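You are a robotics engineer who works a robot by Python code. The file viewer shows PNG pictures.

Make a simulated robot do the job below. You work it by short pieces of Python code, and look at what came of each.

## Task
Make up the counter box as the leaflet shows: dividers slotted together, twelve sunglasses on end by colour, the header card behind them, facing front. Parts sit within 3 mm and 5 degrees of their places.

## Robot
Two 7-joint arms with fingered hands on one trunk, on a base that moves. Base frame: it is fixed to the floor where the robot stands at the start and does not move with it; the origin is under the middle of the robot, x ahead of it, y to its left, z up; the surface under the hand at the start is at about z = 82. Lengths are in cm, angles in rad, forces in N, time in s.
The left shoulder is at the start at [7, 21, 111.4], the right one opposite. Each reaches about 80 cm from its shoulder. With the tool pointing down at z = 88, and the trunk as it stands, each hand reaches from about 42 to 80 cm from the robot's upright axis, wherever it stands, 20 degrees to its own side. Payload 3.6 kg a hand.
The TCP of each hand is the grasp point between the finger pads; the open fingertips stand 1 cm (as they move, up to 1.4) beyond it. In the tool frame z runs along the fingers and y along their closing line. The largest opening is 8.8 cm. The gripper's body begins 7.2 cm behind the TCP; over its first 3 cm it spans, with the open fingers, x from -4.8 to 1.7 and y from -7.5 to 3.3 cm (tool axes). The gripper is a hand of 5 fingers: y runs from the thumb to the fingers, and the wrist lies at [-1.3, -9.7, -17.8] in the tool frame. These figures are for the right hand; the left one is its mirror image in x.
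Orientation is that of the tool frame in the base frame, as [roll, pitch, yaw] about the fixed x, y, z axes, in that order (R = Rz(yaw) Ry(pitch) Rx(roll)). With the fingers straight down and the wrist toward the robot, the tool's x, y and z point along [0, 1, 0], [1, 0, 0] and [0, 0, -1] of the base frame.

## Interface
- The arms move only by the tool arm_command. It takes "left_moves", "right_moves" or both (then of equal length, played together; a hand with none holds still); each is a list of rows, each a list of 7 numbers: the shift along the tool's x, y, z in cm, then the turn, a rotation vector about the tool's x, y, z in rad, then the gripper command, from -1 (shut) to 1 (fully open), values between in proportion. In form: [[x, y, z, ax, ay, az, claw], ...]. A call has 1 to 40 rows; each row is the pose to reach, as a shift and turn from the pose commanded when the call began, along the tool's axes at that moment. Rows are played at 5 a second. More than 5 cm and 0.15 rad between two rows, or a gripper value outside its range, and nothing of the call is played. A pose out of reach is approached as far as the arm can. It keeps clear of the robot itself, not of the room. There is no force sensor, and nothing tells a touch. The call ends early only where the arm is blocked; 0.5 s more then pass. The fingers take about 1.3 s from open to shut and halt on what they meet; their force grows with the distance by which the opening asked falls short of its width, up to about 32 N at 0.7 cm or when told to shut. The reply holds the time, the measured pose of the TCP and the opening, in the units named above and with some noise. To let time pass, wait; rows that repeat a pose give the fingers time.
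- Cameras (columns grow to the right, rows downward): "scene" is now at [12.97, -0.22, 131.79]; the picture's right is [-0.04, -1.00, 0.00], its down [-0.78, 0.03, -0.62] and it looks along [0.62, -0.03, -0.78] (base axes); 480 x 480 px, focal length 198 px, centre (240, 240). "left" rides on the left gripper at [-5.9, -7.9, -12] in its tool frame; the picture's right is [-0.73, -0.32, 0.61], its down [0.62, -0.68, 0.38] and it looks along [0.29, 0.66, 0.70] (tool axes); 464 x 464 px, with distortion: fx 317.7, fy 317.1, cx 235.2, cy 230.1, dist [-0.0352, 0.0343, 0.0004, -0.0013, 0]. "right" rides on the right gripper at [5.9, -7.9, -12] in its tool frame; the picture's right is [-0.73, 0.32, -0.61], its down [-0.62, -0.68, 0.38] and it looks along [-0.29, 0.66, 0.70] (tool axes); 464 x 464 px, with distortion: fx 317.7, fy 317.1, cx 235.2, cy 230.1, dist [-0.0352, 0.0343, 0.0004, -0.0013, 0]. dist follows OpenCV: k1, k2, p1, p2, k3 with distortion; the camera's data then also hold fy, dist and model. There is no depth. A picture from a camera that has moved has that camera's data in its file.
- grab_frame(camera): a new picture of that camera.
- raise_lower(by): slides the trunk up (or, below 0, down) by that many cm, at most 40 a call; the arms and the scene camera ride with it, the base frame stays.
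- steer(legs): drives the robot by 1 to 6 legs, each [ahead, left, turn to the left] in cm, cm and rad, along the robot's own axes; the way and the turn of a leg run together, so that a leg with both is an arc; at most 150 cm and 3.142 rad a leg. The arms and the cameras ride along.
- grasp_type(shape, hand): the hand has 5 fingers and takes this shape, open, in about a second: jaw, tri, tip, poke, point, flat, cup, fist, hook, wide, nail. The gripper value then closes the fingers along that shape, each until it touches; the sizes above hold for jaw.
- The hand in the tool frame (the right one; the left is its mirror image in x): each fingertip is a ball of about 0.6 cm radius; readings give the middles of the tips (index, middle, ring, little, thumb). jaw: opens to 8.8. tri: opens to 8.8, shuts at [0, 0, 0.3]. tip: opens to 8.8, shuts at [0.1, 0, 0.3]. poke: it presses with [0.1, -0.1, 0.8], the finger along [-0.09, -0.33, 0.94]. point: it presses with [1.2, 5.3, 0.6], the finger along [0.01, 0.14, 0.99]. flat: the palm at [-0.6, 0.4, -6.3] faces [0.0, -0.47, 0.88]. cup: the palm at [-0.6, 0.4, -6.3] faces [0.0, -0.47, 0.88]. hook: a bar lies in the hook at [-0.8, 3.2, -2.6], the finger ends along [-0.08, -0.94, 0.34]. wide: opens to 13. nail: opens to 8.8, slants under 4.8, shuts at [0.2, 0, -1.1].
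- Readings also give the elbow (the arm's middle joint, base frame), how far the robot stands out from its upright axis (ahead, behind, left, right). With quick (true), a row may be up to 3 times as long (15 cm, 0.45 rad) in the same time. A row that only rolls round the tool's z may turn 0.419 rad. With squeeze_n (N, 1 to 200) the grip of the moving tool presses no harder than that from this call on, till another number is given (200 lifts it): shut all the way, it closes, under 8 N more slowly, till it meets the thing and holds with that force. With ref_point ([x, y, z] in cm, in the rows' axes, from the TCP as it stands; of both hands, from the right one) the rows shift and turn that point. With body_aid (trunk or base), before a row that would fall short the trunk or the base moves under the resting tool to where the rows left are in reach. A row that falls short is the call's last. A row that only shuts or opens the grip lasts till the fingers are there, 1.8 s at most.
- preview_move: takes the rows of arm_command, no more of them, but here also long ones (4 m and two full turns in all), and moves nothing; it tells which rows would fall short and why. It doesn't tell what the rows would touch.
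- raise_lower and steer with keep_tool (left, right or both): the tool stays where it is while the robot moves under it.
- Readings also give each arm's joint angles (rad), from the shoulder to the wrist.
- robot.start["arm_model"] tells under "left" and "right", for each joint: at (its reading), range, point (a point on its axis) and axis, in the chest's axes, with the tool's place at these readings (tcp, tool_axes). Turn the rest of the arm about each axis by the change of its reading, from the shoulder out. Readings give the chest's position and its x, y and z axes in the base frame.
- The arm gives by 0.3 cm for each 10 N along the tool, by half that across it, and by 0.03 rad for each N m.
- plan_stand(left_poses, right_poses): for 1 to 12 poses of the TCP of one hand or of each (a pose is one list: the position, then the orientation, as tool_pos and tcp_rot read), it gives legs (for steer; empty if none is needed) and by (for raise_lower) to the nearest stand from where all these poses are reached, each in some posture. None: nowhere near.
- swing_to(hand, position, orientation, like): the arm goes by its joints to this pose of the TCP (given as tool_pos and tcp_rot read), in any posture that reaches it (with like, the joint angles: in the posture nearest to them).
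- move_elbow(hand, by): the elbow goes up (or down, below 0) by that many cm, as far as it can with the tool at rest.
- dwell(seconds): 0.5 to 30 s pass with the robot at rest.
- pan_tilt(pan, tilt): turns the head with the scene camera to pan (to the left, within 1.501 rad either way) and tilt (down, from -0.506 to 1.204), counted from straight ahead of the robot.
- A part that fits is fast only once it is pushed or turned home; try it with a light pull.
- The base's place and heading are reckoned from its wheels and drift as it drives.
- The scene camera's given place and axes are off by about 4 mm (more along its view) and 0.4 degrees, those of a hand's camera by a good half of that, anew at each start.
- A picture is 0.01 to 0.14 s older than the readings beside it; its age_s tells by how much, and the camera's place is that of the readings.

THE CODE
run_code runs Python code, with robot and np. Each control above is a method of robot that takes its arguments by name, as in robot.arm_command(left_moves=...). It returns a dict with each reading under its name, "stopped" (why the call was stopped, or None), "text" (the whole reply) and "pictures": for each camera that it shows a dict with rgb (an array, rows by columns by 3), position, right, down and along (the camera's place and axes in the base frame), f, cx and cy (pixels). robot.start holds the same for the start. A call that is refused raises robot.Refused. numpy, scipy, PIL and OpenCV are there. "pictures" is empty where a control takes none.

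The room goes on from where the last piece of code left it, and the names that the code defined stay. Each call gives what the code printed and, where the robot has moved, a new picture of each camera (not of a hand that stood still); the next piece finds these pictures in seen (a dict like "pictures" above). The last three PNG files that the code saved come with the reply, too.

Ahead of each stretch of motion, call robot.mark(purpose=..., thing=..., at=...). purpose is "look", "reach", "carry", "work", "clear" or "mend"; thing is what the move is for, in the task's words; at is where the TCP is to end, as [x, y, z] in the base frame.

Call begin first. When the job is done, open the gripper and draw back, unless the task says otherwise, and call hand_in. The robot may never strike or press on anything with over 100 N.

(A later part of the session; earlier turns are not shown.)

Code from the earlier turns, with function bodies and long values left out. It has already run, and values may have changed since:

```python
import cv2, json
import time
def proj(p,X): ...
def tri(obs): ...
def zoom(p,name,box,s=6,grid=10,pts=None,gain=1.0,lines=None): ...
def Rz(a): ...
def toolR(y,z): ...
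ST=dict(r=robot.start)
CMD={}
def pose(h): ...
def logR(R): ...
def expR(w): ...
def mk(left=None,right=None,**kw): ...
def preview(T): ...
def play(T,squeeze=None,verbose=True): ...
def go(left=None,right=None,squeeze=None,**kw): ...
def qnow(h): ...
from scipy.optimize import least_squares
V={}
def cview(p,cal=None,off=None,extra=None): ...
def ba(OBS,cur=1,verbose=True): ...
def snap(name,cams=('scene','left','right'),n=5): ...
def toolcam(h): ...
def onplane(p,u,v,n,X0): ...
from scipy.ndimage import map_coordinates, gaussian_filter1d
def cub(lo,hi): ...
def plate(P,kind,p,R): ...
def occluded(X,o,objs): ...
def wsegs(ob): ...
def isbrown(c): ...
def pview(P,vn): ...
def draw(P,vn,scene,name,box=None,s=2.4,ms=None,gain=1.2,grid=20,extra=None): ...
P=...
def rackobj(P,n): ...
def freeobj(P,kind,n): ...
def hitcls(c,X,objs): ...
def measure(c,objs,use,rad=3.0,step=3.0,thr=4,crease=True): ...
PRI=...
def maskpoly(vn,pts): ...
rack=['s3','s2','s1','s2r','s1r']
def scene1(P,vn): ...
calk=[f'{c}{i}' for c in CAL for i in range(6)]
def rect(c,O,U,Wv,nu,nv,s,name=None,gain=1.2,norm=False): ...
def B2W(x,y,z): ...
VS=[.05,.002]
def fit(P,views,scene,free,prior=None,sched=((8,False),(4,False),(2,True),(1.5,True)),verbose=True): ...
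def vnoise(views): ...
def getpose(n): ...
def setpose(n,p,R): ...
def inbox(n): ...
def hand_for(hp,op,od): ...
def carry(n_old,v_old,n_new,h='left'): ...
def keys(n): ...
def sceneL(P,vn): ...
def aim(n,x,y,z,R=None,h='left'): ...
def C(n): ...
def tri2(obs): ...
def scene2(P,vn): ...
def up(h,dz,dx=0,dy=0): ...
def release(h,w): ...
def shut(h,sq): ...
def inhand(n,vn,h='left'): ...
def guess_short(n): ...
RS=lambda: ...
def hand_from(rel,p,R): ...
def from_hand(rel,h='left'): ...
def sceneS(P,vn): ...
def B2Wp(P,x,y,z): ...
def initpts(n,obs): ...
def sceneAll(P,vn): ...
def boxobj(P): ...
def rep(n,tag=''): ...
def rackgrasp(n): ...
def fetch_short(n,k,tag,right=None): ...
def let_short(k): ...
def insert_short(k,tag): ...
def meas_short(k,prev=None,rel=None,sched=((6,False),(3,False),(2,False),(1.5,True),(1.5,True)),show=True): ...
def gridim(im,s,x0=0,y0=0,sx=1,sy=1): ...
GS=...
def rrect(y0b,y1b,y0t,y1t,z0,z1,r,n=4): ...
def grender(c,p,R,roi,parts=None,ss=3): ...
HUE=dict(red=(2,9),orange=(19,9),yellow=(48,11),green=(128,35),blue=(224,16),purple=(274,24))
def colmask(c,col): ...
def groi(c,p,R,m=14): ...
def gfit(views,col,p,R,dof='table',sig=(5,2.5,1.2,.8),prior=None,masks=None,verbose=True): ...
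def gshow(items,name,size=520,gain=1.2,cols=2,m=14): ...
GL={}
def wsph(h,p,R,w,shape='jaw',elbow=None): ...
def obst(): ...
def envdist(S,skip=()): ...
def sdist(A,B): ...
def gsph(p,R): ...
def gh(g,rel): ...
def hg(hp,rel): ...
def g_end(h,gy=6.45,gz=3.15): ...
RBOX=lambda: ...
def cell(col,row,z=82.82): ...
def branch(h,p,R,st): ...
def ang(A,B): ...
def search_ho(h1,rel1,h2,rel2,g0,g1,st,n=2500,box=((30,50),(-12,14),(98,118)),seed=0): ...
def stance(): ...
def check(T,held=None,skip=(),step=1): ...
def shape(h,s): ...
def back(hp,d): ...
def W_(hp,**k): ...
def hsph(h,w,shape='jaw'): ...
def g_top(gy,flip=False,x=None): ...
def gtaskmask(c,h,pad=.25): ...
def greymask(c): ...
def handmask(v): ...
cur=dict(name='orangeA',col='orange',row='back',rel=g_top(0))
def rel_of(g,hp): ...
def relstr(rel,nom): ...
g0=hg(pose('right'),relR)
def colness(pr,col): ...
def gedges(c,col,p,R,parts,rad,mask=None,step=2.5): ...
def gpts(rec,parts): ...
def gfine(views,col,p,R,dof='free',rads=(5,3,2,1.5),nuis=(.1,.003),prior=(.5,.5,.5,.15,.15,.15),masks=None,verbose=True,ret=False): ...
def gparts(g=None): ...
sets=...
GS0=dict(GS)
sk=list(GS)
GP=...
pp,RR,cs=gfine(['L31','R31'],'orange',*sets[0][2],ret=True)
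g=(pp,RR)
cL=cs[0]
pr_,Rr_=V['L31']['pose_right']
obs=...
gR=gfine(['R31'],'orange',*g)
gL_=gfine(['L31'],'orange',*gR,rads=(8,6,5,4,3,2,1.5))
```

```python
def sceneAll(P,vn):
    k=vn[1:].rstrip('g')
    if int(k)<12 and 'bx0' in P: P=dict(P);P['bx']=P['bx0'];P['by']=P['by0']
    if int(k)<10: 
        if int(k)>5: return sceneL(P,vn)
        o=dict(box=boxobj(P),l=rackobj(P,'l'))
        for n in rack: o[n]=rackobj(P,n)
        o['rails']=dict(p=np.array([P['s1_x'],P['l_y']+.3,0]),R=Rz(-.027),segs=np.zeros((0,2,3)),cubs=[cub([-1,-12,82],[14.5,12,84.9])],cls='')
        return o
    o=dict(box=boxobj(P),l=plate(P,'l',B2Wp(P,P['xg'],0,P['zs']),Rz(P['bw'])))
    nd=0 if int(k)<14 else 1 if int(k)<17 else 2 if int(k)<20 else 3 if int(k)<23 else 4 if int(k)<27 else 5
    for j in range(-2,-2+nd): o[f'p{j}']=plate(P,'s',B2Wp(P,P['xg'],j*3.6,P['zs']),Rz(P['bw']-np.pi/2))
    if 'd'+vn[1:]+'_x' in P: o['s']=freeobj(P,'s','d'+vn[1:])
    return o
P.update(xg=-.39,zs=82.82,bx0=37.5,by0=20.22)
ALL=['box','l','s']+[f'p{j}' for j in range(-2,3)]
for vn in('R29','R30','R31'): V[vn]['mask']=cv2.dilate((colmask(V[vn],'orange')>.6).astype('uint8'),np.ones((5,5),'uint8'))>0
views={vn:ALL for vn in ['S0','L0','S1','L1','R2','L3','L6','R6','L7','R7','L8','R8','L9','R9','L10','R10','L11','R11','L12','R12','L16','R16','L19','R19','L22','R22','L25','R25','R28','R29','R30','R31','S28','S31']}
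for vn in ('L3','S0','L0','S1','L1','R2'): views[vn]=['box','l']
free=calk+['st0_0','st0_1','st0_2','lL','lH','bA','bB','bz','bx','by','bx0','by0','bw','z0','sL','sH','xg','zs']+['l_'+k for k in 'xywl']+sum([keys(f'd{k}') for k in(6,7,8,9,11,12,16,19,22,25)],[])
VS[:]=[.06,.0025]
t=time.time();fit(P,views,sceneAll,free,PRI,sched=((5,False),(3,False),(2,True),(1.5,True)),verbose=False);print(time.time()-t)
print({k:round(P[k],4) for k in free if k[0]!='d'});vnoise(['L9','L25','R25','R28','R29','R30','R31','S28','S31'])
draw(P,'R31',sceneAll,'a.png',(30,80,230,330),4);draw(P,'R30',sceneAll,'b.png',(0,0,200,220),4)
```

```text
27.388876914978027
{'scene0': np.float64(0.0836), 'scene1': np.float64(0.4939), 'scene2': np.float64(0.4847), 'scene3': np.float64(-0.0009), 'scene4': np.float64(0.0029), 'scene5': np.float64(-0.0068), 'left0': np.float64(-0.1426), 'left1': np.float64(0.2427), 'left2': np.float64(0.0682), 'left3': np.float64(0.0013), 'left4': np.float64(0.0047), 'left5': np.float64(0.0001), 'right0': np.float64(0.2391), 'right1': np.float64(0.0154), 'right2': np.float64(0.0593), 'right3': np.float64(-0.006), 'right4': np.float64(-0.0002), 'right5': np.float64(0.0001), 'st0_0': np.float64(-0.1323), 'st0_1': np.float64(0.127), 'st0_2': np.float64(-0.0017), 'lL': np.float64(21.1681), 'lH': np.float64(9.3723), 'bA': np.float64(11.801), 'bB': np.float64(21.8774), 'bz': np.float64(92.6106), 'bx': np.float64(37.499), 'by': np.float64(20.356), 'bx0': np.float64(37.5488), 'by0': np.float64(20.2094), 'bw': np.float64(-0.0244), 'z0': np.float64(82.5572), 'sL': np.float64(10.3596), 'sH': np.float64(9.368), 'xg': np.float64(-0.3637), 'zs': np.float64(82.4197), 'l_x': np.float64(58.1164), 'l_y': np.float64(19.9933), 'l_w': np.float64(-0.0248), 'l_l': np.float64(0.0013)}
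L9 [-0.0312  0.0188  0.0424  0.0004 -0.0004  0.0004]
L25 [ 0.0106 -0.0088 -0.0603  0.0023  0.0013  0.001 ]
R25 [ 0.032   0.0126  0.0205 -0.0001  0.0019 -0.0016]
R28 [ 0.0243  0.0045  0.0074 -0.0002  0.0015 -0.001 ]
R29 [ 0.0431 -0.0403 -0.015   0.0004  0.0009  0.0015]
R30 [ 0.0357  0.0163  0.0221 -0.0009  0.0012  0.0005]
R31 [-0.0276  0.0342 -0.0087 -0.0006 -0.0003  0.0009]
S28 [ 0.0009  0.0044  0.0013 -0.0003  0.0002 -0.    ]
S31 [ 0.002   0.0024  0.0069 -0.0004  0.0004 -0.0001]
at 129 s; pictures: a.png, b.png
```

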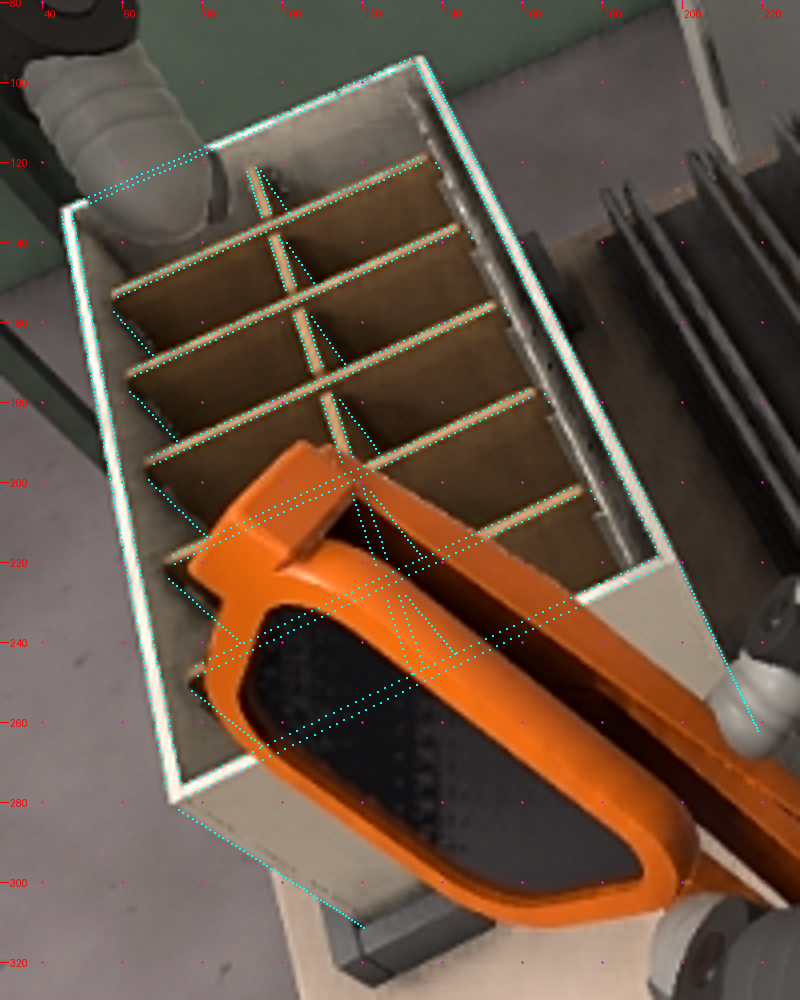

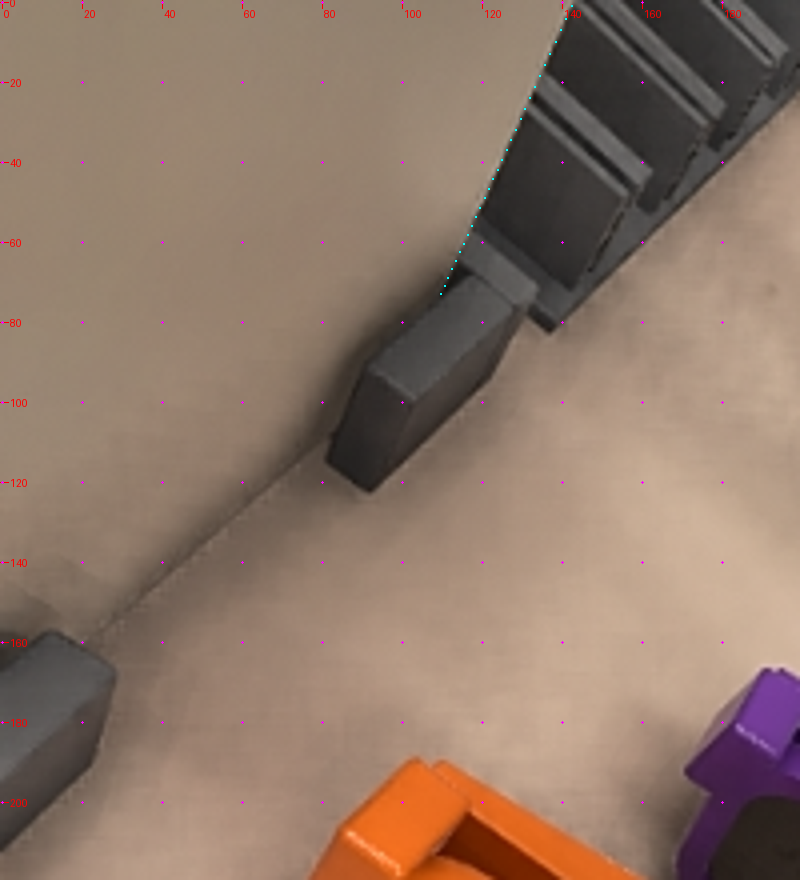

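```python
XG=-.38;ZT=82.15;OB=obst()
GS.update(axm=2.02,aym=1.2,tzm=3.35,thm=.42,bxm=1.45,th1=.55,tz1=3.37)
_gp=gparts
def gparts(g=None):
    g=g or GS;o=_gp(g)
    def bar(a,b,ha,hb):
        a=np.array(a);b=np.array(b);d=(b-a)*[0,1,1];d/=np.linalg.norm(d);u=np.array([0,-d[2],d[1]])
        return [p+sx*np.array([g['tt'],0,0])+su*h*u for p,h in((a,ha),(b,hb)) for sx in(-1,1) for su in(-1,1)]
    z,h,h2,z2=g['tz'],g['th'],g['th2'],g['tz2'];A1=(g['ax1'],g['ay1'],g['tz1']);Am=(g['axm'],g['aym'],g['tzm']);Bm=(g['bxm'],-g['aym'],g['tzm'])
    o['back']=np.array([bar((g['ax0'],g['ay0'],z),A1,h,g['th1']),bar(A1,Am,g['th1'],g['thm']),bar(Am,(g['ax2'],g['ay2'],z2),g['thm'],h2),bar((g['ax2'],g['ay2']+.15,z2),(g['ax3'],g['ay3'],g['tipz']),h2,g['tiph']),
          bar((g['bx0'],-6.6,z),Bm,h,g['thm']),bar(Bm,(g['bx2'],g['by2'],z2),g['thm'],h2),bar((g['bx2'],g['by2']-.15,z2),(g['bx3'],g['by3'],g['tipz']),h2,g['tiph'])],float)
    return o
GS['tiph']=.22;GP=gparts()
def gpoints(g,obs):
    Cs={v:C(v) for v,_,_ in obs}
    f=lambda x:np.concatenate([proj(Cs[v],g[0]+x[:3]+expR(x[3:])@g[1]@np.array(m,float))-uv for v,m,uv in obs]+[x*[.3,.3,.3,2,2,2]])
    s=least_squares(f,np.zeros(6),loss='soft_l1');print('pt res',s.fun[:-6].round(1));return g[0]+s.x[:3],expR(s.x[3:])@g[1]
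g=gpoints(g,obs);sets[0][2]=g
for s_ in sets[1:]: s_[2]=(s_[2][0]*[1,1,0]+[0,0,ZT],Rz(logR(s_[2][1])[2]))
def refine_shape(sets,nfree,rads=(3,2.5,2,1.5)):
    global GP
    GS0=dict(GS);sk=list(GS)
    for rnd,rad in enumerate(rads):
        Hs=np.eye(len(sk))/.2**2;b=np.array([GS[k]-GS0[k] for k in sk])/.2**2;dP=[]
        for k in sk: q=dict(GS);q[k]+=1e-3;dP.append(gparts(q))
        for i,s_ in enumerate(sets):
            pp,RR,cs=gfine(s_[1],s_[0],*s_[2],'free' if i<nfree else 'table',rads=(rad,rad),verbose=False,ret=True,nuis=(.07,.003));s_[2]=(pp,RR)
            if rnd==len(rads)-1: print(s_[0],pp.round(2),logR(RR).round(3))
            for c in cs:
                m=gedges(c,s_[0],pp,RR,GP,rad+1)
                if not m or len(m[0])<20: continue
                X=gpts(m[0],GP);f=lambda X,dp=np.zeros(6):((proj(c,X@(expR(dp[3:])@RR).T+pp+dp[:3])-m[1])*m[2]).sum(1);r=f(X)
                J=np.array([(f(gpts(m[0],q))-r)/1e-3 for q in dP]).T;Jp=np.array([(f(X,np.eye(6)[k]*1e-4)-r)/1e-4 for k in range(6)]).T
                w=1/(1+(r/(rad*.6))**2)/1.5;A=Jp.T@(Jp*w[:,None])+np.diag(1/np.array([.08]*3+[.01]*3)**2);B=J.T@(Jp*w[:,None])
                Hs+=J.T@(J*w[:,None])-B@np.linalg.solve(A,B.T);b+=J.T@(w*r)-B@np.linalg.solve(A,Jp.T@(w*r))
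        d=-np.linalg.solve(Hs,b)
        for k,e in zip(sk,d): GS[k]+=e
        GP=gparts()
    print({k:round(float(v),2) for k,v in GS.items()})
refine_shape(sets,1,(4,3,2.5,2,1.5))
pp,RR,cs=gfine(['L31','R31'],'orange',*sets[0][2],ret=True,rads=(3,2,1.5));g=(pp,RR)
gshow([(cs[0],*g),(cs[1],*g)],'a.png',size=650)
print(relstr(rel_of(g,pose('right')),cur['rel']),'| left',relstr(rel_of(g,pose('left')),g_end('left')))
```

```text
pt res [-0.3  1.2 -0.9  0.   0.6  2.6  1.1  1.6 -3.   0.5 -1.4  2.2  0.3 -0.4
  0.   0.2 -0.2  1.1  0.2 -2.2]
orange [38.79 -0.67 98.56] [0.638 0.592 0.661]
orange [31.92 -1.11 82.21] [-0.002 -0.022 -0.111]
purple [37.   -4.19 82.1 ] [ 0.008 -0.034 -0.025]
green [48.19 -3.72 82.26] [ 0.    -0.008 -0.035]
blue [56.34 -1.95 82.18] [-0.005 -0.011 -0.554]
yellow [ 45.29 -16.15  82.02] [0.042 0.005 3.139]
purple [72.83 22.3  82.19] [-8.000e-03  2.000e-03  3.018e+00]
{'gL': 6.94, 'gH': 4.46, 'rw': 0.49, 'rt': 0.64, 'ez0': 2.69, 'ez1': 4.08, 'ex': 1.31, 'tz': 3.34, 'th': 0.61, 'tt': 0.19, 'ax0': 1.37, 'ax1': 1.91, 'ax2': 2.22, 'ax3': 2.18, 'ay2': -2.68, 'ay3': -5.69, 'bx0': 1.2, 'bx2': 1.66, 'bx3': 1.59, 'tipz': 0.35, 'tiph': 0.17, 'rwT': 0.76, 'rwB': 0.49, 'yo': 6.6, 'yob': 6.29, 'yi': 0.5, 'yib': 0.8, 'rr': 1.26, 'th2': 0.29, 'ay0': 6.73, 'ay1': 4.02, 'by2': 3.02, 'by3': 5.51, 'tz2': 3.37, 'ey': 6.23, 'axm': 2.02, 'aym': 1.11, 'tzm': 3.38, 'thm': 0.47, 'bxm': 1.48, 'th1': 0.52, 'tz1': 3.38}
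fine orange [38.79 -0.64 98.57] [0.64  0.591 0.662] n [(173, 0.67), (267, 0.92)] med 0.26 sd [0.018 0.063 0.032 0.004 0.003 0.004] nuis [-0.067  0.075 -0.052  0.002  0.     0.002]
[1.26 0.12 3.97] turn [-0.029 -0.046  0.005] | left [ 1.05 10.23  3.33] turn [-0.021 -0.046 -0.015]
at 129 s; pictures: a.png
```

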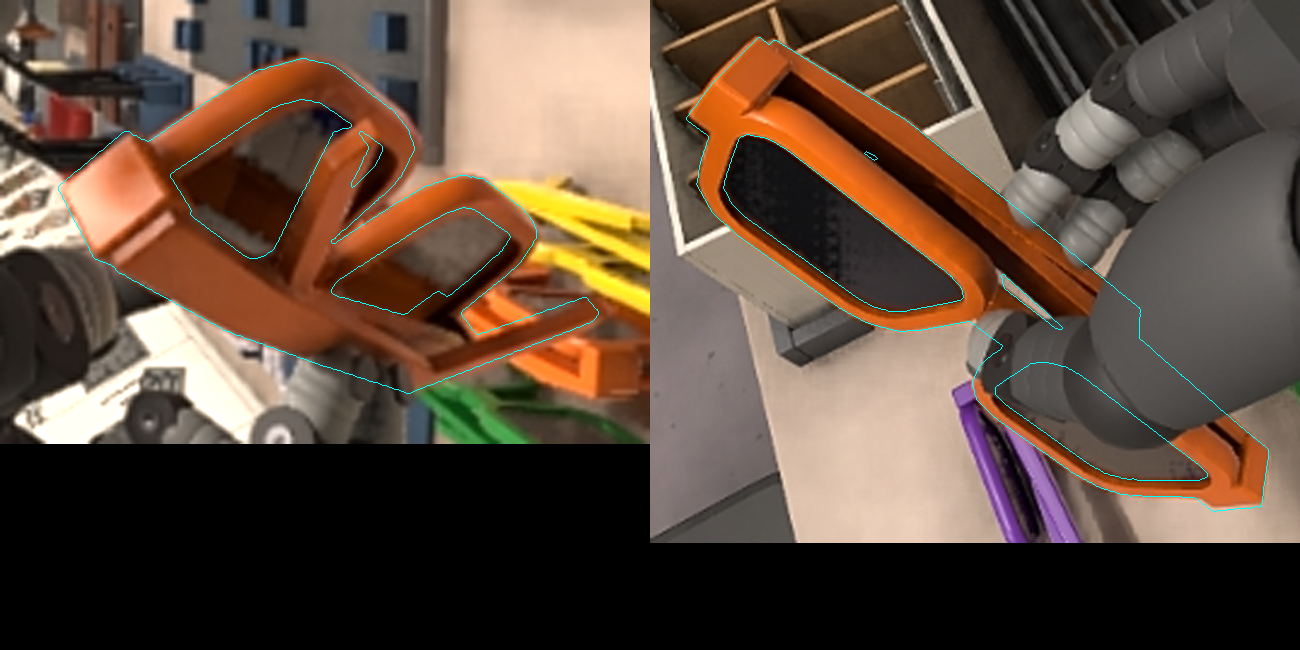

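```python
def g_end(h,gy=6.4,gz=3.2): return np.array([.82,gy,gz]),toolR([-1 if h=='left' else 1,0,0],[0,-1,0])
gl=gh(g,g_end('left'))
robot.mark(purpose='reach',thing='orange sunglasses',at=gl[0].tolist())
go(left=[W_(back(gl,1.6),v=6),W_(gl,v=4)],win=.3)
snap('32',('left','right'),3)
g=gfine(['L32','R32'],'orange',*g);print('left',relstr(rel_of(g,pose('left')),g_end('left')))
zoom(V['L32'],'a.png',(180,200,380,400),4,gain=1.25);zoom(V['R32'],'b.png',(0,100,240,340),3.4,gain=1.25)
```

```text
left at [ 39.15   2.8  104.85] err [ 0.03  0.01 -0.04] [0.002 0.003 0.003] w 3.04 q [1.23, 0.73, -1.43, 1.76, 2.31, -0.73, -1.95]
fine orange [38.72 -0.6  98.63] [0.622 0.577 0.64 ] n [(188, 0.68), (261, 0.94)] med 0.28 sd [0.014 0.053 0.026 0.004 0.003 0.003] nuis [-0.186  0.08  -0.021  0.002  0.     0.004]
left [0.81 6.23 3.3 ] turn [0.019 0.019 0.024]
at 131 s; pictures: scene, left, a.png, b.png
```

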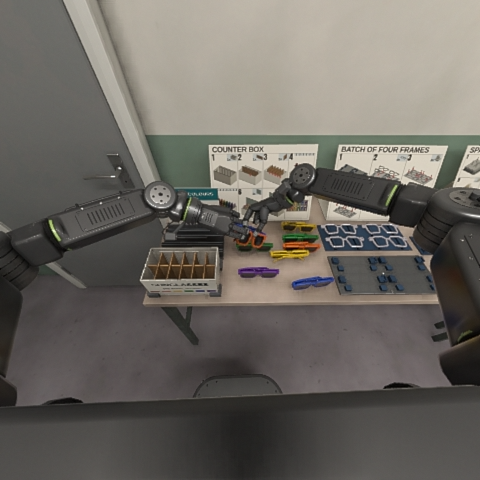

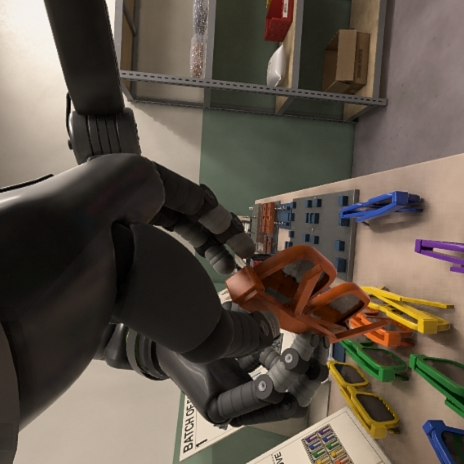

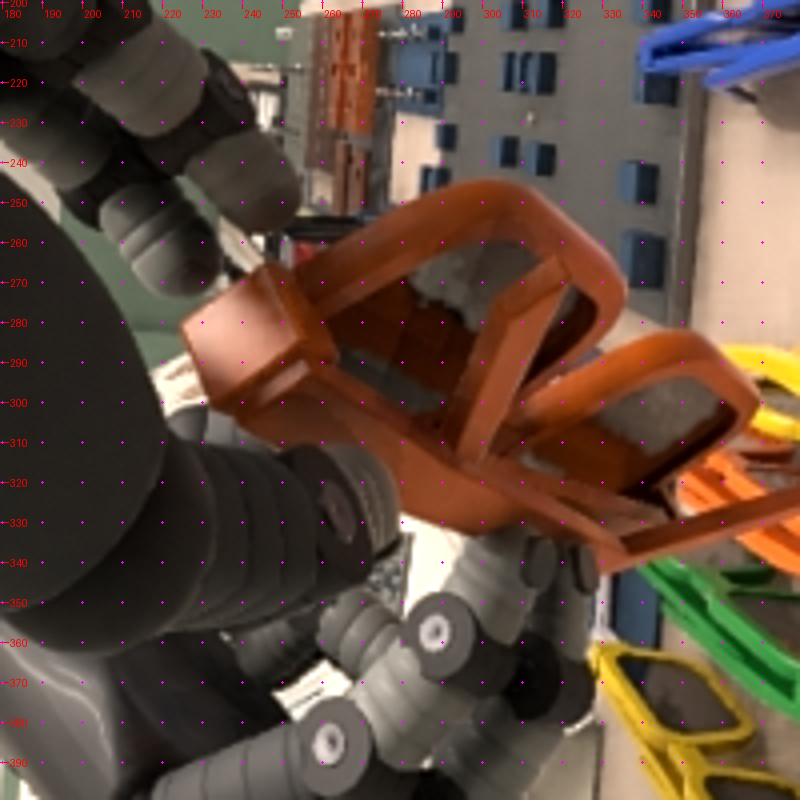

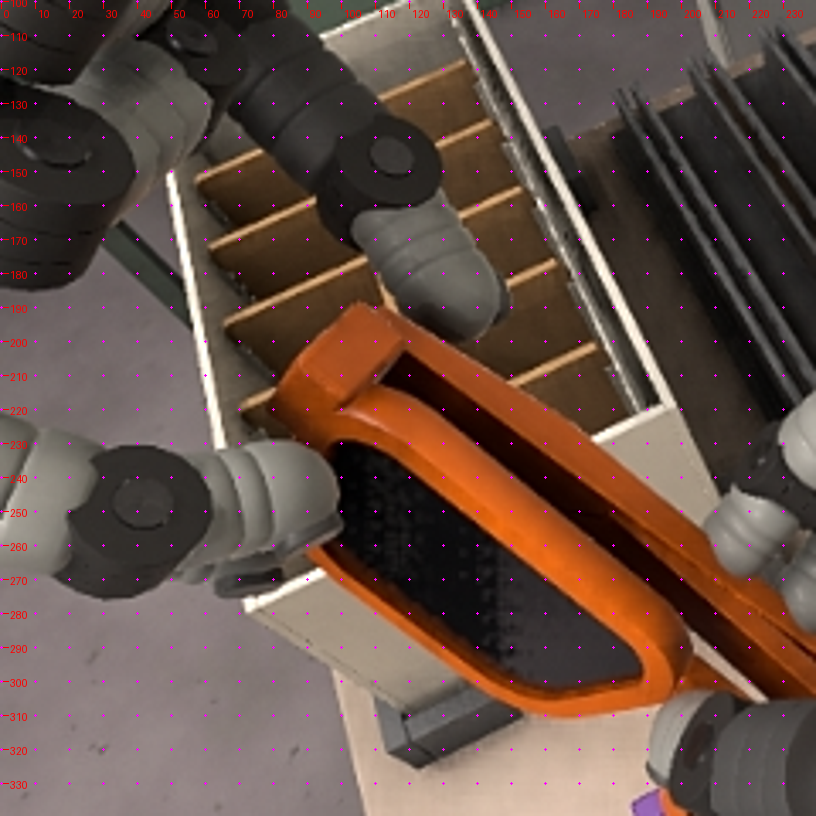

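```python
r=shut('left',8);print(r['left_fingertips'])
robot.mark(purpose='clear',thing='orange sunglasses',at=back(CMD['right'],3.5)[0].tolist())
release('right',3.2)
go(right=[W_(back(CMD['right'],3),v=9)],win=.3);print(ST['r']['left_fingertips'],ST['r']['left_width'])
snap('33',('left','right'),4)
g=gfit(['L33','R33'],'orange',*g,'free');g=gfine(['L33','R33'],'orange',*g);relL=rel_of(g,pose('left'));print('left',relstr(relL,g_end('left')))
gshow([('L33',*g),('R33',*g)],'a.png',size=650,m=40)
```

```text
left at [ 39.15   2.81 104.86] err [ 0.03  0.02 -0.03] [0.002 0.003 0.003] w 1.25 q [1.23, 0.73, -1.43, 1.76, 2.31, -0.73, -1.95]
[[-0.74, 1.08, 0.3], [0.68, 1.13, 0.38], [2.12, -0.53, -4.86], [2.99, -0.74, -5.37], [0.01, -1.41, 0.17]]
right at [ 42.23  -1.06 100.87] err [ 0.05 -0.1  -0.07] [-0.     0.003 -0.002] w 3.02 q [1.46, 0.62, -1.73, 1.37, 2.3, -0.96, -0.02]
right at [ 44.07  -2.1  103.06] err [ 0.   -0.07  0.05] [-0.     0.003 -0.002] w 3.02 q [1.48, 0.6, -1.7, 1.29, 2.32, -1.04, -0.04]
[[-0.74, 1.08, 0.3], [0.72, 1.09, 0.23], [2.17, -0.54, -5.49], [3.11, -0.41, -5.97], [0.01, -1.41, 0.17]] 1.23
orange [38.68 -0.53 98.51] [0.632 0.605 0.662] res 0.44 sd [0.004 0.007 0.007 0.001 0.002 0.002]
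fine orange [38.64 -0.6  98.47] [0.648 0.602 0.657] n [(200, 0.66), (233, 0.91)] med 0.28 sd [0.015 0.055 0.027 0.003 0.003 0.004] nuis [-0.123  0.054 -0.212  0.     0.001  0.001]
left [0.85 6.39 3.29] turn [-0.01  -0.005  0.007]
at 136 s; pictures: scene, right, left, a.png
```

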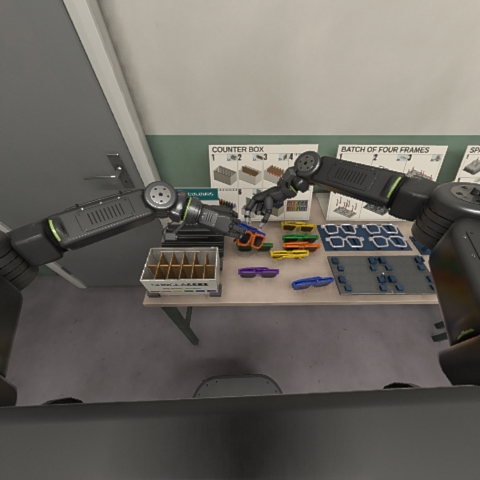

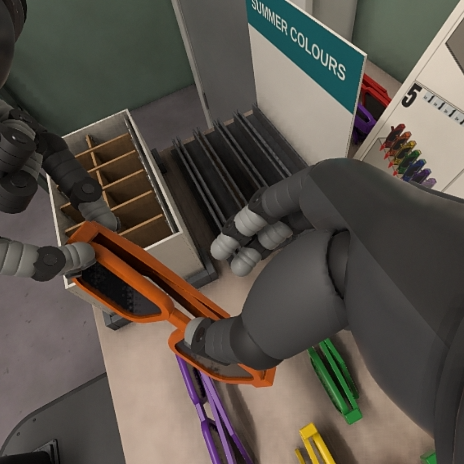

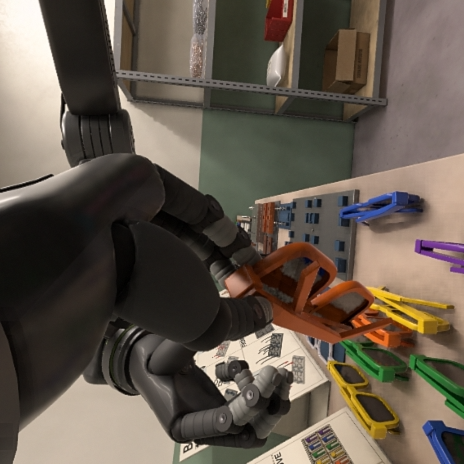

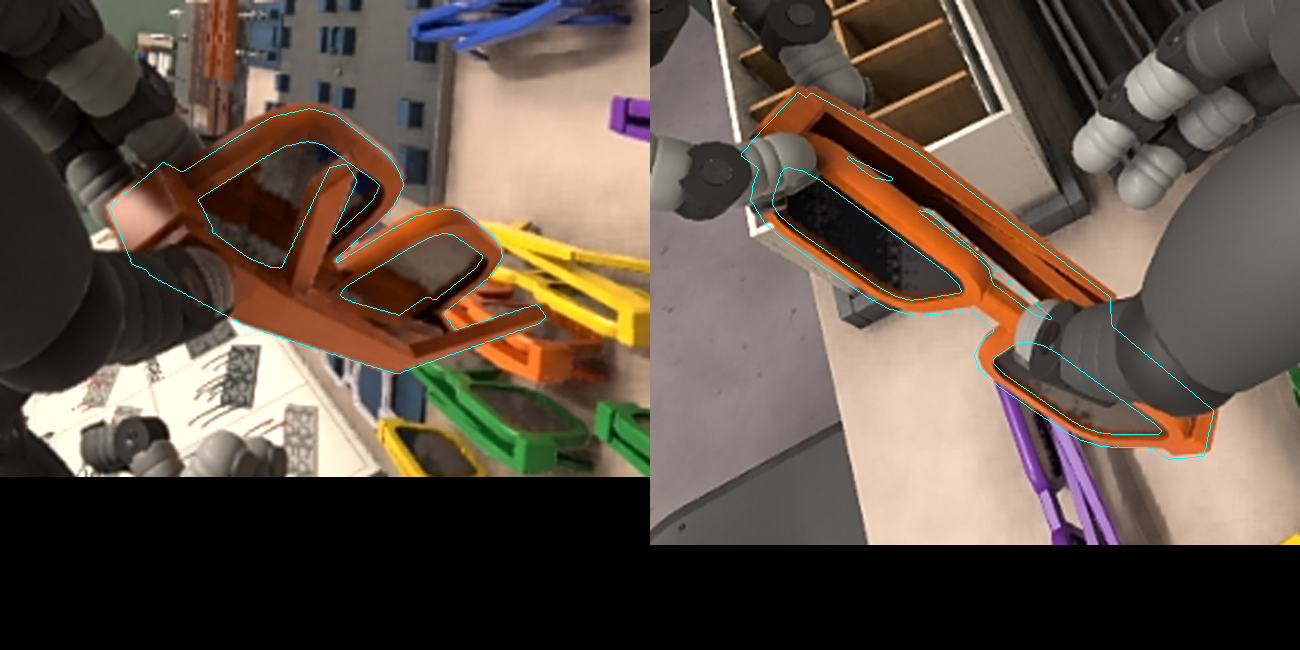

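```python
COLS=['red','orange','yellow','green','blue','purple']
def cell(col,row,z=None):
    Y=(2.5-COLS.index(col))*3.6; X=2.30 if row=='back' else -3.06
    return B2W(X-2.225,Y-1.2,(P['zs'] if z is None else z)+6.94),RBOX()
def cellerr(g,col,row):
    c=cell(col,row);Q=Rz(P['bw']);f=np.array([1.2,-6.94,2.225]);m=np.array([1.2,0,2.225])
    return f"foot {(Q.T@(g[0]+g[1]@f-c[0]-c[1]@f)).round(2)} mid {(Q.T@(g[0]+g[1]@m-c[0]-c[1]@m)).round(2)} turn {np.degrees(Q.T@logR(g[1]@c[1].T)).round(1)} deg"
def sceneG(P,vn):
    o=dict(box=boxobj(P),l=plate(P,'l',B2Wp(P,P['xg'],0,P['zs']),Rz(P['bw'])))
    for j in range(-2,3): o[f'p{j}']=plate(P,'s',B2Wp(P,P['xg'],j*3.6,P['zs']),Rz(P['bw']-np.pi/2))
    return o
PLACED={}
def gmask_of(c,gs,d=7):
    m=np.zeros(c['rgb'].shape[:2],'uint8')
    for g in gs:
        X=np.array([(x,y,z) for x in(0,2.3) for y in(-6.9,6.9) for z in(0,4.4)])@g[1].T+g[0]
        if ((X-c['position'])@c['along']).min()<1: continue
        cv2.fillConvexPoly(m,cv2.convexHull(proj(c,X).clip(-5000,5000).astype('int32')),1)
    return cv2.dilate(m,np.ones((d,d),'uint8'))>0
def topmask(c,gs,d=7):
    m=np.zeros(c['rgb'].shape[:2],'uint8')
    for g in gs:
        X=np.array([(x,y,z) for x in(0,2.2) for y in(2.4,6.9) for z in(0,4.4)])@g[1].T+g[0]
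        if ((X-c['position'])@c['along']).min()<1: continue
        cv2.fillConvexPoly(m,cv2.convexHull(proj(c,X).clip(-5000,5000).astype('int32')),1)
    return cv2.dilate(m,np.ones((d,d),'uint8'))>0
def lock_views(vs,held=(),sched=((5,False),(3,True),(1.5,True)),free=()):
    """correct the views' poses on the box and dividers"""
    for v in vs: V[v]['mask']=gmask_of(C(v),held)|topmask(C(v),PLACED.values())
    fit(P,{v:ALL for v in vs},sceneG,list(free),{f'{v}_{i}':(0,.12 if i<3 else .003) for v in vs for i in range(6)},sched=sched,verbose=False)
    for v in vs: print(v,np.round([P[f'{v}_{i}'] for i in range(6)],3),end='; ')
    print()
hov=gh(cell('orange','back',93.3),relL)
robot.mark(purpose='carry',thing='orange sunglasses',at=gh(cell('orange','back'),relL)[0].tolist())
T=mk(left=[W_(gh(cell('orange','back',96.5),relL),v=15),W_(hov,v=8)]);check(T,{'left':relL},skip=('boxfill',));preview(T);r=play(T);print(r['left_fingertips'])
snap('34',n=4);g=hg(pose('left'),relL);print('pred',cellerr(g,'orange','back'))
lock_views(['L34','R34'],[g])
g=gfine(['L34','R34'],'orange',*g,nuis=(.03,.001),prior=(.2,.2,.2,.05,.05,.05));print('meas',cellerr(g,'orange','back'))
gshow([('L34',*g),('R34',*g)],'a.png',size=650,m=50)
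```

```text
13 rows {'left env': (11.83, 'box:20', 1), 'left margin': (0.37, '', 10), 'hands': (5.46, '', 0), 'glasses env': (0.14, 'box:0', 12), 'glasses-other hand': (2.48, '', 0)}
13 rows: every row is in reach
left fingertips at the last pose, as now bent (base frame): [[40.3, 24.2, 106.3], [41.8, 24.2, 106.3], [43.1, 25.7, 112.2], [44.1, 25.6, 112.6], [41.0, 26.7, 106.5]]
left at [ 41.09  25.41 106.63] err [0.1  0.09 0.  ] [0.001 0.001 0.004] w 1.18 q [1.62, 1.01, -1.68, 1.64, 2.15, -1.16, -1.11]
[[-0.69, 1.06, 0.3], [0.69, 1.03, 0.25], [2.08, -0.43, -5.52], [3.11, -0.41, -5.97], [0.03, -1.4, 0.33]]
pred foot [ 0.09  0.1  10.88] mid [ 0.09  0.09 10.88] turn [0.  0.  0.2] deg
L34 [ 0.003  0.046 -0.021 -0.001 -0.    -0.   ]; R34 [ 0.04  -0.051 -0.006 -0.001  0.    -0.001]; 
fine orange [ 37.84  24.66 100.16] [1.207 1.156 1.191] n [(146, 0.51), (184, 0.81)] med 0.45 sd [0.02  0.022 0.037 0.003 0.003 0.011] nuis [ 0.015  0.004  0.008  0.    -0.    -0.001]
meas foot [ 0.38  0.07 10.87] mid [ 0.18  0.07 10.87] turn [ 0.  -1.7 -1. ] deg
at 139 s; pictures: scene, left, a.png
```

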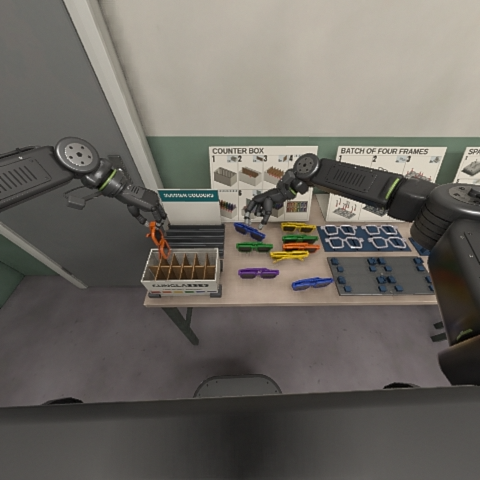

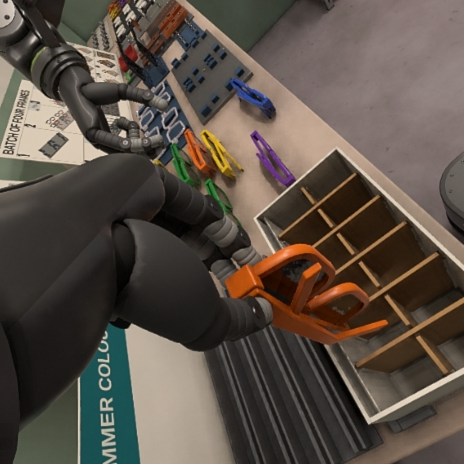

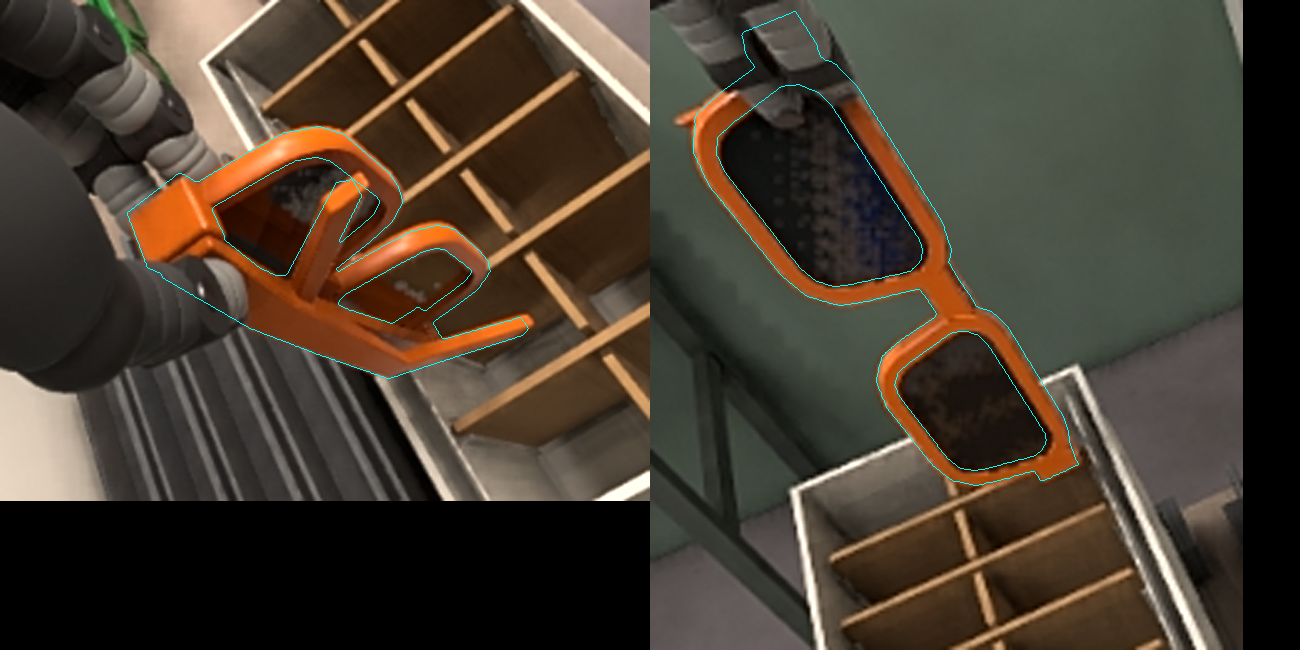

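```python
GS.update(tipz=.1,ay3=-5.9,by3=5.85,tiph=.22);GP=gparts()
sets.insert(0,['orange',['L34','R34'],g])
refine_shape(sets,2,(3,2.5,2,1.5))
g=gfine(['L34','R34'],'orange',*sets[0][2],nuis=(.03,.001),prior=(.2,.2,.2,.05,.05,.05),rads=(3,2,1.5));print('meas',cellerr(g,'orange','back'))
gshow([('L34',*g),('R34',*g)],'a.png',size=650,m=30)
X=np.concatenate([GP[k].reshape(-1,3) for k in GP]);print(X.min(0),X.max(0))
```

```text
orange [ 37.85  24.62 100.16] [1.196 1.166 1.199]
orange [38.82 -0.65 98.51] [0.639 0.585 0.658]
orange [31.93 -1.12 82.17] [-0.004 -0.026 -0.111]
purple [37.01 -4.16 82.08] [ 0.011 -0.044 -0.024]
green [48.21 -3.73 82.23] [ 0.    -0.014 -0.035]
blue [56.36 -1.96 82.15] [-0.007 -0.016 -0.554]
yellow [ 45.31 -16.16  82.  ] [0.049 0.004 3.138]
purple [72.85 22.3  82.23] [-1.300e-02  3.000e-03  3.018e+00]
{'gL': 6.94, 'gH': 4.38, 'rw': 0.51, 'rt': 0.68, 'ez0': 2.7, 'ez1': 4.1, 'ex': 1.31, 'tz': 3.34, 'th': 0.61, 'tt': 0.19, 'ax0': 1.4, 'ax1': 1.93, 'ax2': 2.24, 'ax3': 2.2, 'ay2': -2.7, 'ay3': -5.84, 'bx0': 1.23, 'bx2': 1.68, 'bx3': 1.6, 'tipz': 0.14, 'tiph': 0.2, 'rwT': 0.65, 'rwB': 0.47, 'yo': 6.61, 'yob': 6.3, 'yi': 0.5, 'yib': 0.81, 'rr': 1.26, 'th2': 0.3, 'ay0': 6.74, 'ay1': 4.01, 'by2': 3.01, 'by3': 5.85, 'tz2': 3.35, 'ey': 6.15, 'axm': 2.05, 'aym': 1.03, 'tzm': 3.36, 'thm': 0.48, 'bxm': 1.5, 'th1': 0.56, 'tz1': 3.34}
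fine orange [ 37.85  24.62 100.15] [1.195 1.167 1.199] n [(152, 0.54), (215, 0.96)] med 0.41 sd [0.019 0.021 0.037 0.003 0.003 0.011] nuis [ 0.004  0.006  0.003  0.     0.    -0.   ]
meas foot [ 0.4   0.02 10.86] mid [ 0.18  0.06 10.85] turn [-0.3 -1.9 -0.3] deg
[ 0.00000000e+00 -6.94163568e+00 -5.95740346e-03] [2.42591046 6.94163568 4.38416466]
at 139 s; pictures: a.png
```

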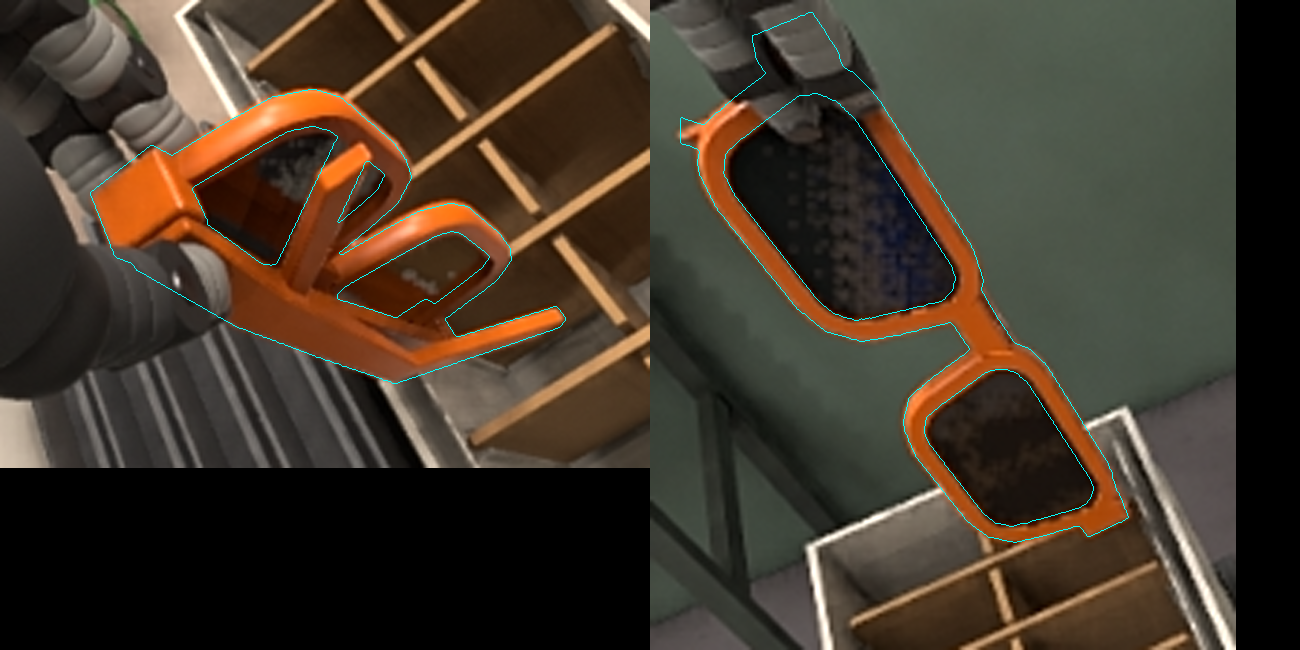

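```python
def cell(col,row,z=None):
    Y=(2.5-COLS.index(col))*3.6; X=2.30 if row=='back' else -3.06
    return B2W(X-2.2,Y-1.21,(P['zs'] if z is None else z)+6.94),RBOX()
def cellerr(g,col,row):
    c=cell(col,row);Q=Rz(P['bw']);f=np.array([1.2,-6.94,2.2]);m=np.array([1.2,0,2.2])
    return f"foot {(Q.T@(g[0]+g[1]@f-c[0]-c[1]@f)).round(2)} mid {(Q.T@(g[0]+g[1]@m-c[0]-c[1]@m)).round(2)} turn {np.degrees(Q.T@logR(g[1]@c[1].T)).round(1)} deg"
relL=rel_of(g,CMD['left']);print(relL[0])
f=lambda z:gh(cell('orange','back',z),relL)
r=go(left=[W_(f(92.8),v=3,om=.15),W_(f(89.5),v=5),W_(f(83.4),v=8),W_(f(P['zs']),v=3)],win=.3);print(r['left_fingertips'])
relM=rel_of(g,V['L34']['pose_left'])
snap('35',n=4);g=hg(pose('left'),relM);print('pred',cellerr(g,'orange','back'))
lock_views(['L35','R35'],[g])
def boxocc(c,g):
    """pixels where the box hides the glasses' lower part"""
    m=np.zeros(c['rgb'].shape[:2],'uint8');top=np.array([(x,y,z) for x in(-1,3.5) for y in(-8,3.0) for z in(-1,5.4)])@g[1].T+g[0]
    cv2.fillConvexPoly(m,cv2.convexHull(proj(c,top).clip(-5000,5000).astype('int32')),1)
    k=np.zeros_like(m);top=np.array([(x,y,z) for x in(-.3,2.5) for y in(3.7,7.3) for z in(-.3,4.7)])@g[1].T+g[0]
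    cv2.fillConvexPoly(k,cv2.convexHull(proj(c,top).clip(-5000,5000).astype('int32')),1)
    return (m>0)&(k==0)
g=gfine(['L35','R35'],'orange',*g,nuis=(.03,.001),prior=(.2,.2,.2,.03,.03,.05),masks=[boxocc(C(v),g) for v in('L35','R35')]);print('meas',cellerr(g,'orange','back'))
gshow([('L35',*g),('R35',*g)],'a.png',size=650,m=50)
```

```text
[0.76530465 6.37941324 3.32428322]
left at [40.99 25.19 95.85] err [-0.05 -0.04  0.11] [ 0.003 -0.002 -0.003] w 0.97 q [1.44, 0.95, -1.75, 1.54, 2.13, -1.01, -1.25]
[[-0.78, 1.01, 0.41], [0.69, 1.03, 0.25], [2.08, -0.43, -5.52], [3.11, -0.41, -5.97], [0.03, -1.4, 0.33]]
pred foot [-0.12 -0.09  0.11] mid [-0.13 -0.11  0.11] turn [ 0.1 -0.1 -0.4] deg
L35 [-0.012 -0.098 -0.072  0.    -0.002 -0.001]; R35 [ 0.038 -0.046 -0.012 -0.001  0.001 -0.001]; 
fine orange [37.63 24.68 89.39] [1.214 1.16  1.149] n [(101, 0.72), (36, 0.95)] med 0.38 sd [0.032 0.036 0.057 0.005 0.007 0.011] nuis [-0.     0.001  0.     0.     0.     0.   ]
meas foot [ 0.07 -0.12  0.04] mid [-0.03  0.04  0.04] turn [-1.3 -0.8 -2.5] deg
at 142 s; pictures: scene, left, a.png
```

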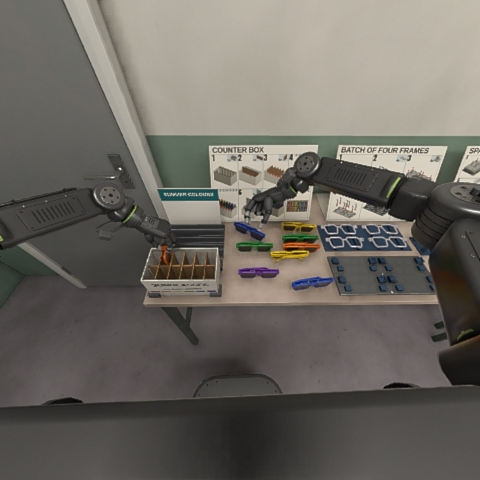

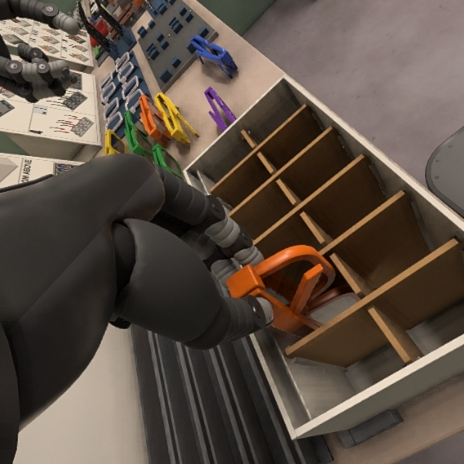

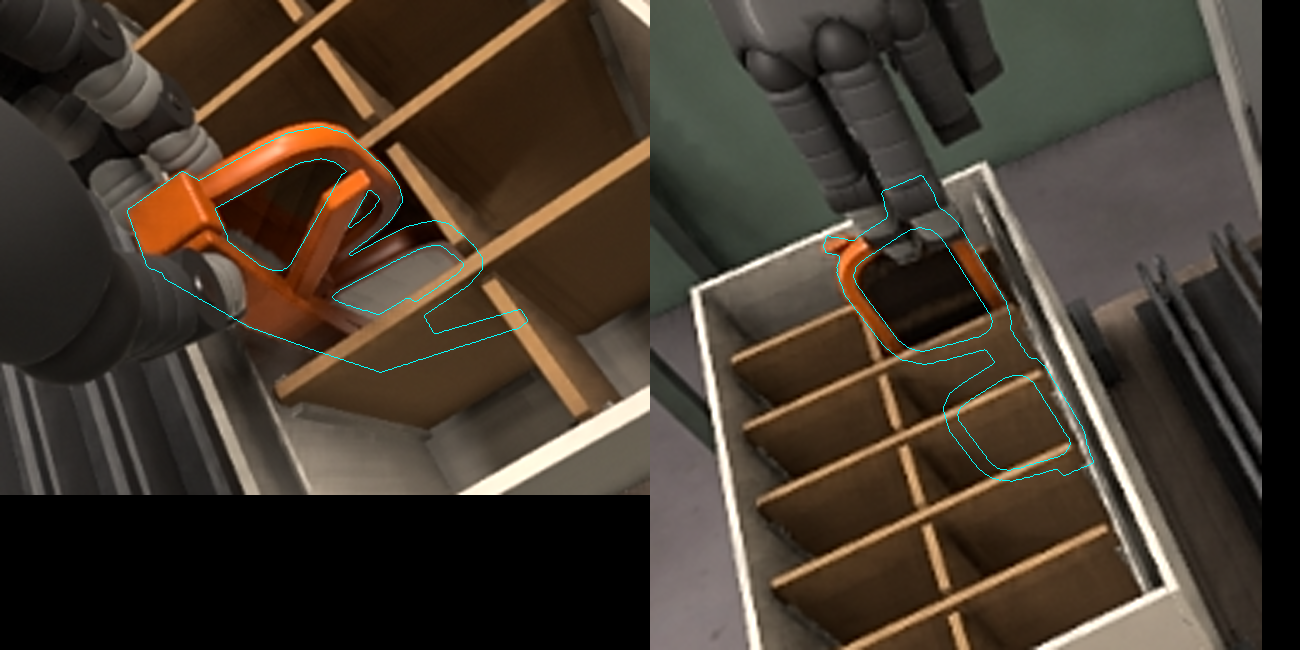

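```python
robot.mark(purpose='clear',thing='orange sunglasses',at=up('left',3).tolist())
release('left',2.2);print(ST['r']['left_fingertips'])
go(left=[dict(p=up('left',3),v=7)],win=.3)
snap('36',n=4)
lock_views(['L36','R36'],[g])
g2=gfine(['L36','R36'],'orange',*g,nuis=(.03,.001),prior=(.3,.3,.1,.05,.05,.08),rads=(8,5,3,2,1.5),masks=[boxocc(C(v),g) for v in('L36','R36')]);print('meas',cellerr(g2,'orange','back'))
gshow([('L36',*g2),('R36',*g2),('L36',*cell('orange','back')),('R36',*cell('orange','back'))],'a.png',size=600,m=20)
```

```text
left at [40.97 25.16 95.81] err [-0.07 -0.07  0.07] [ 0.003 -0.004 -0.003] w 2.15 q [1.44, 0.95, -1.75, 1.54, 2.13, -1.01, -1.25]
[[-0.78, 1.71, 0.28], [0.69, 1.71, 0.33], [2.06, -0.6, -4.78], [2.95, -0.73, -5.21], [-0.03, -1.81, 0.3]]
left at [41.17 25.24 98.54] err [ 0.13  0.01 -0.2 ] [ 0.004 -0.004 -0.003] w 2.15 q [1.48, 0.97, -1.72, 1.58, 2.12, -1.06, -1.2]
L36 [ 0.023 -0.037  0.074  0.002  0.     0.   ]; R36 [ 0.042 -0.044 -0.023 -0.001  0.001 -0.001]; 
fine orange [37.54 24.66 89.19] [1.181 1.126 1.198] n [(99, 0.67), (65, 0.97)] med 0.33 sd [0.035 0.026 0.043 0.004 0.007 0.012] nuis [ 0.015  0.005  0.004  0.    -0.    -0.001]
meas foot [ 0.31  0.01 -0.02] mid [-0.14  0.05 -0.03] turn [-0.2 -3.7 -1.6] deg
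at 145 s; pictures: scene, left, a.png
```

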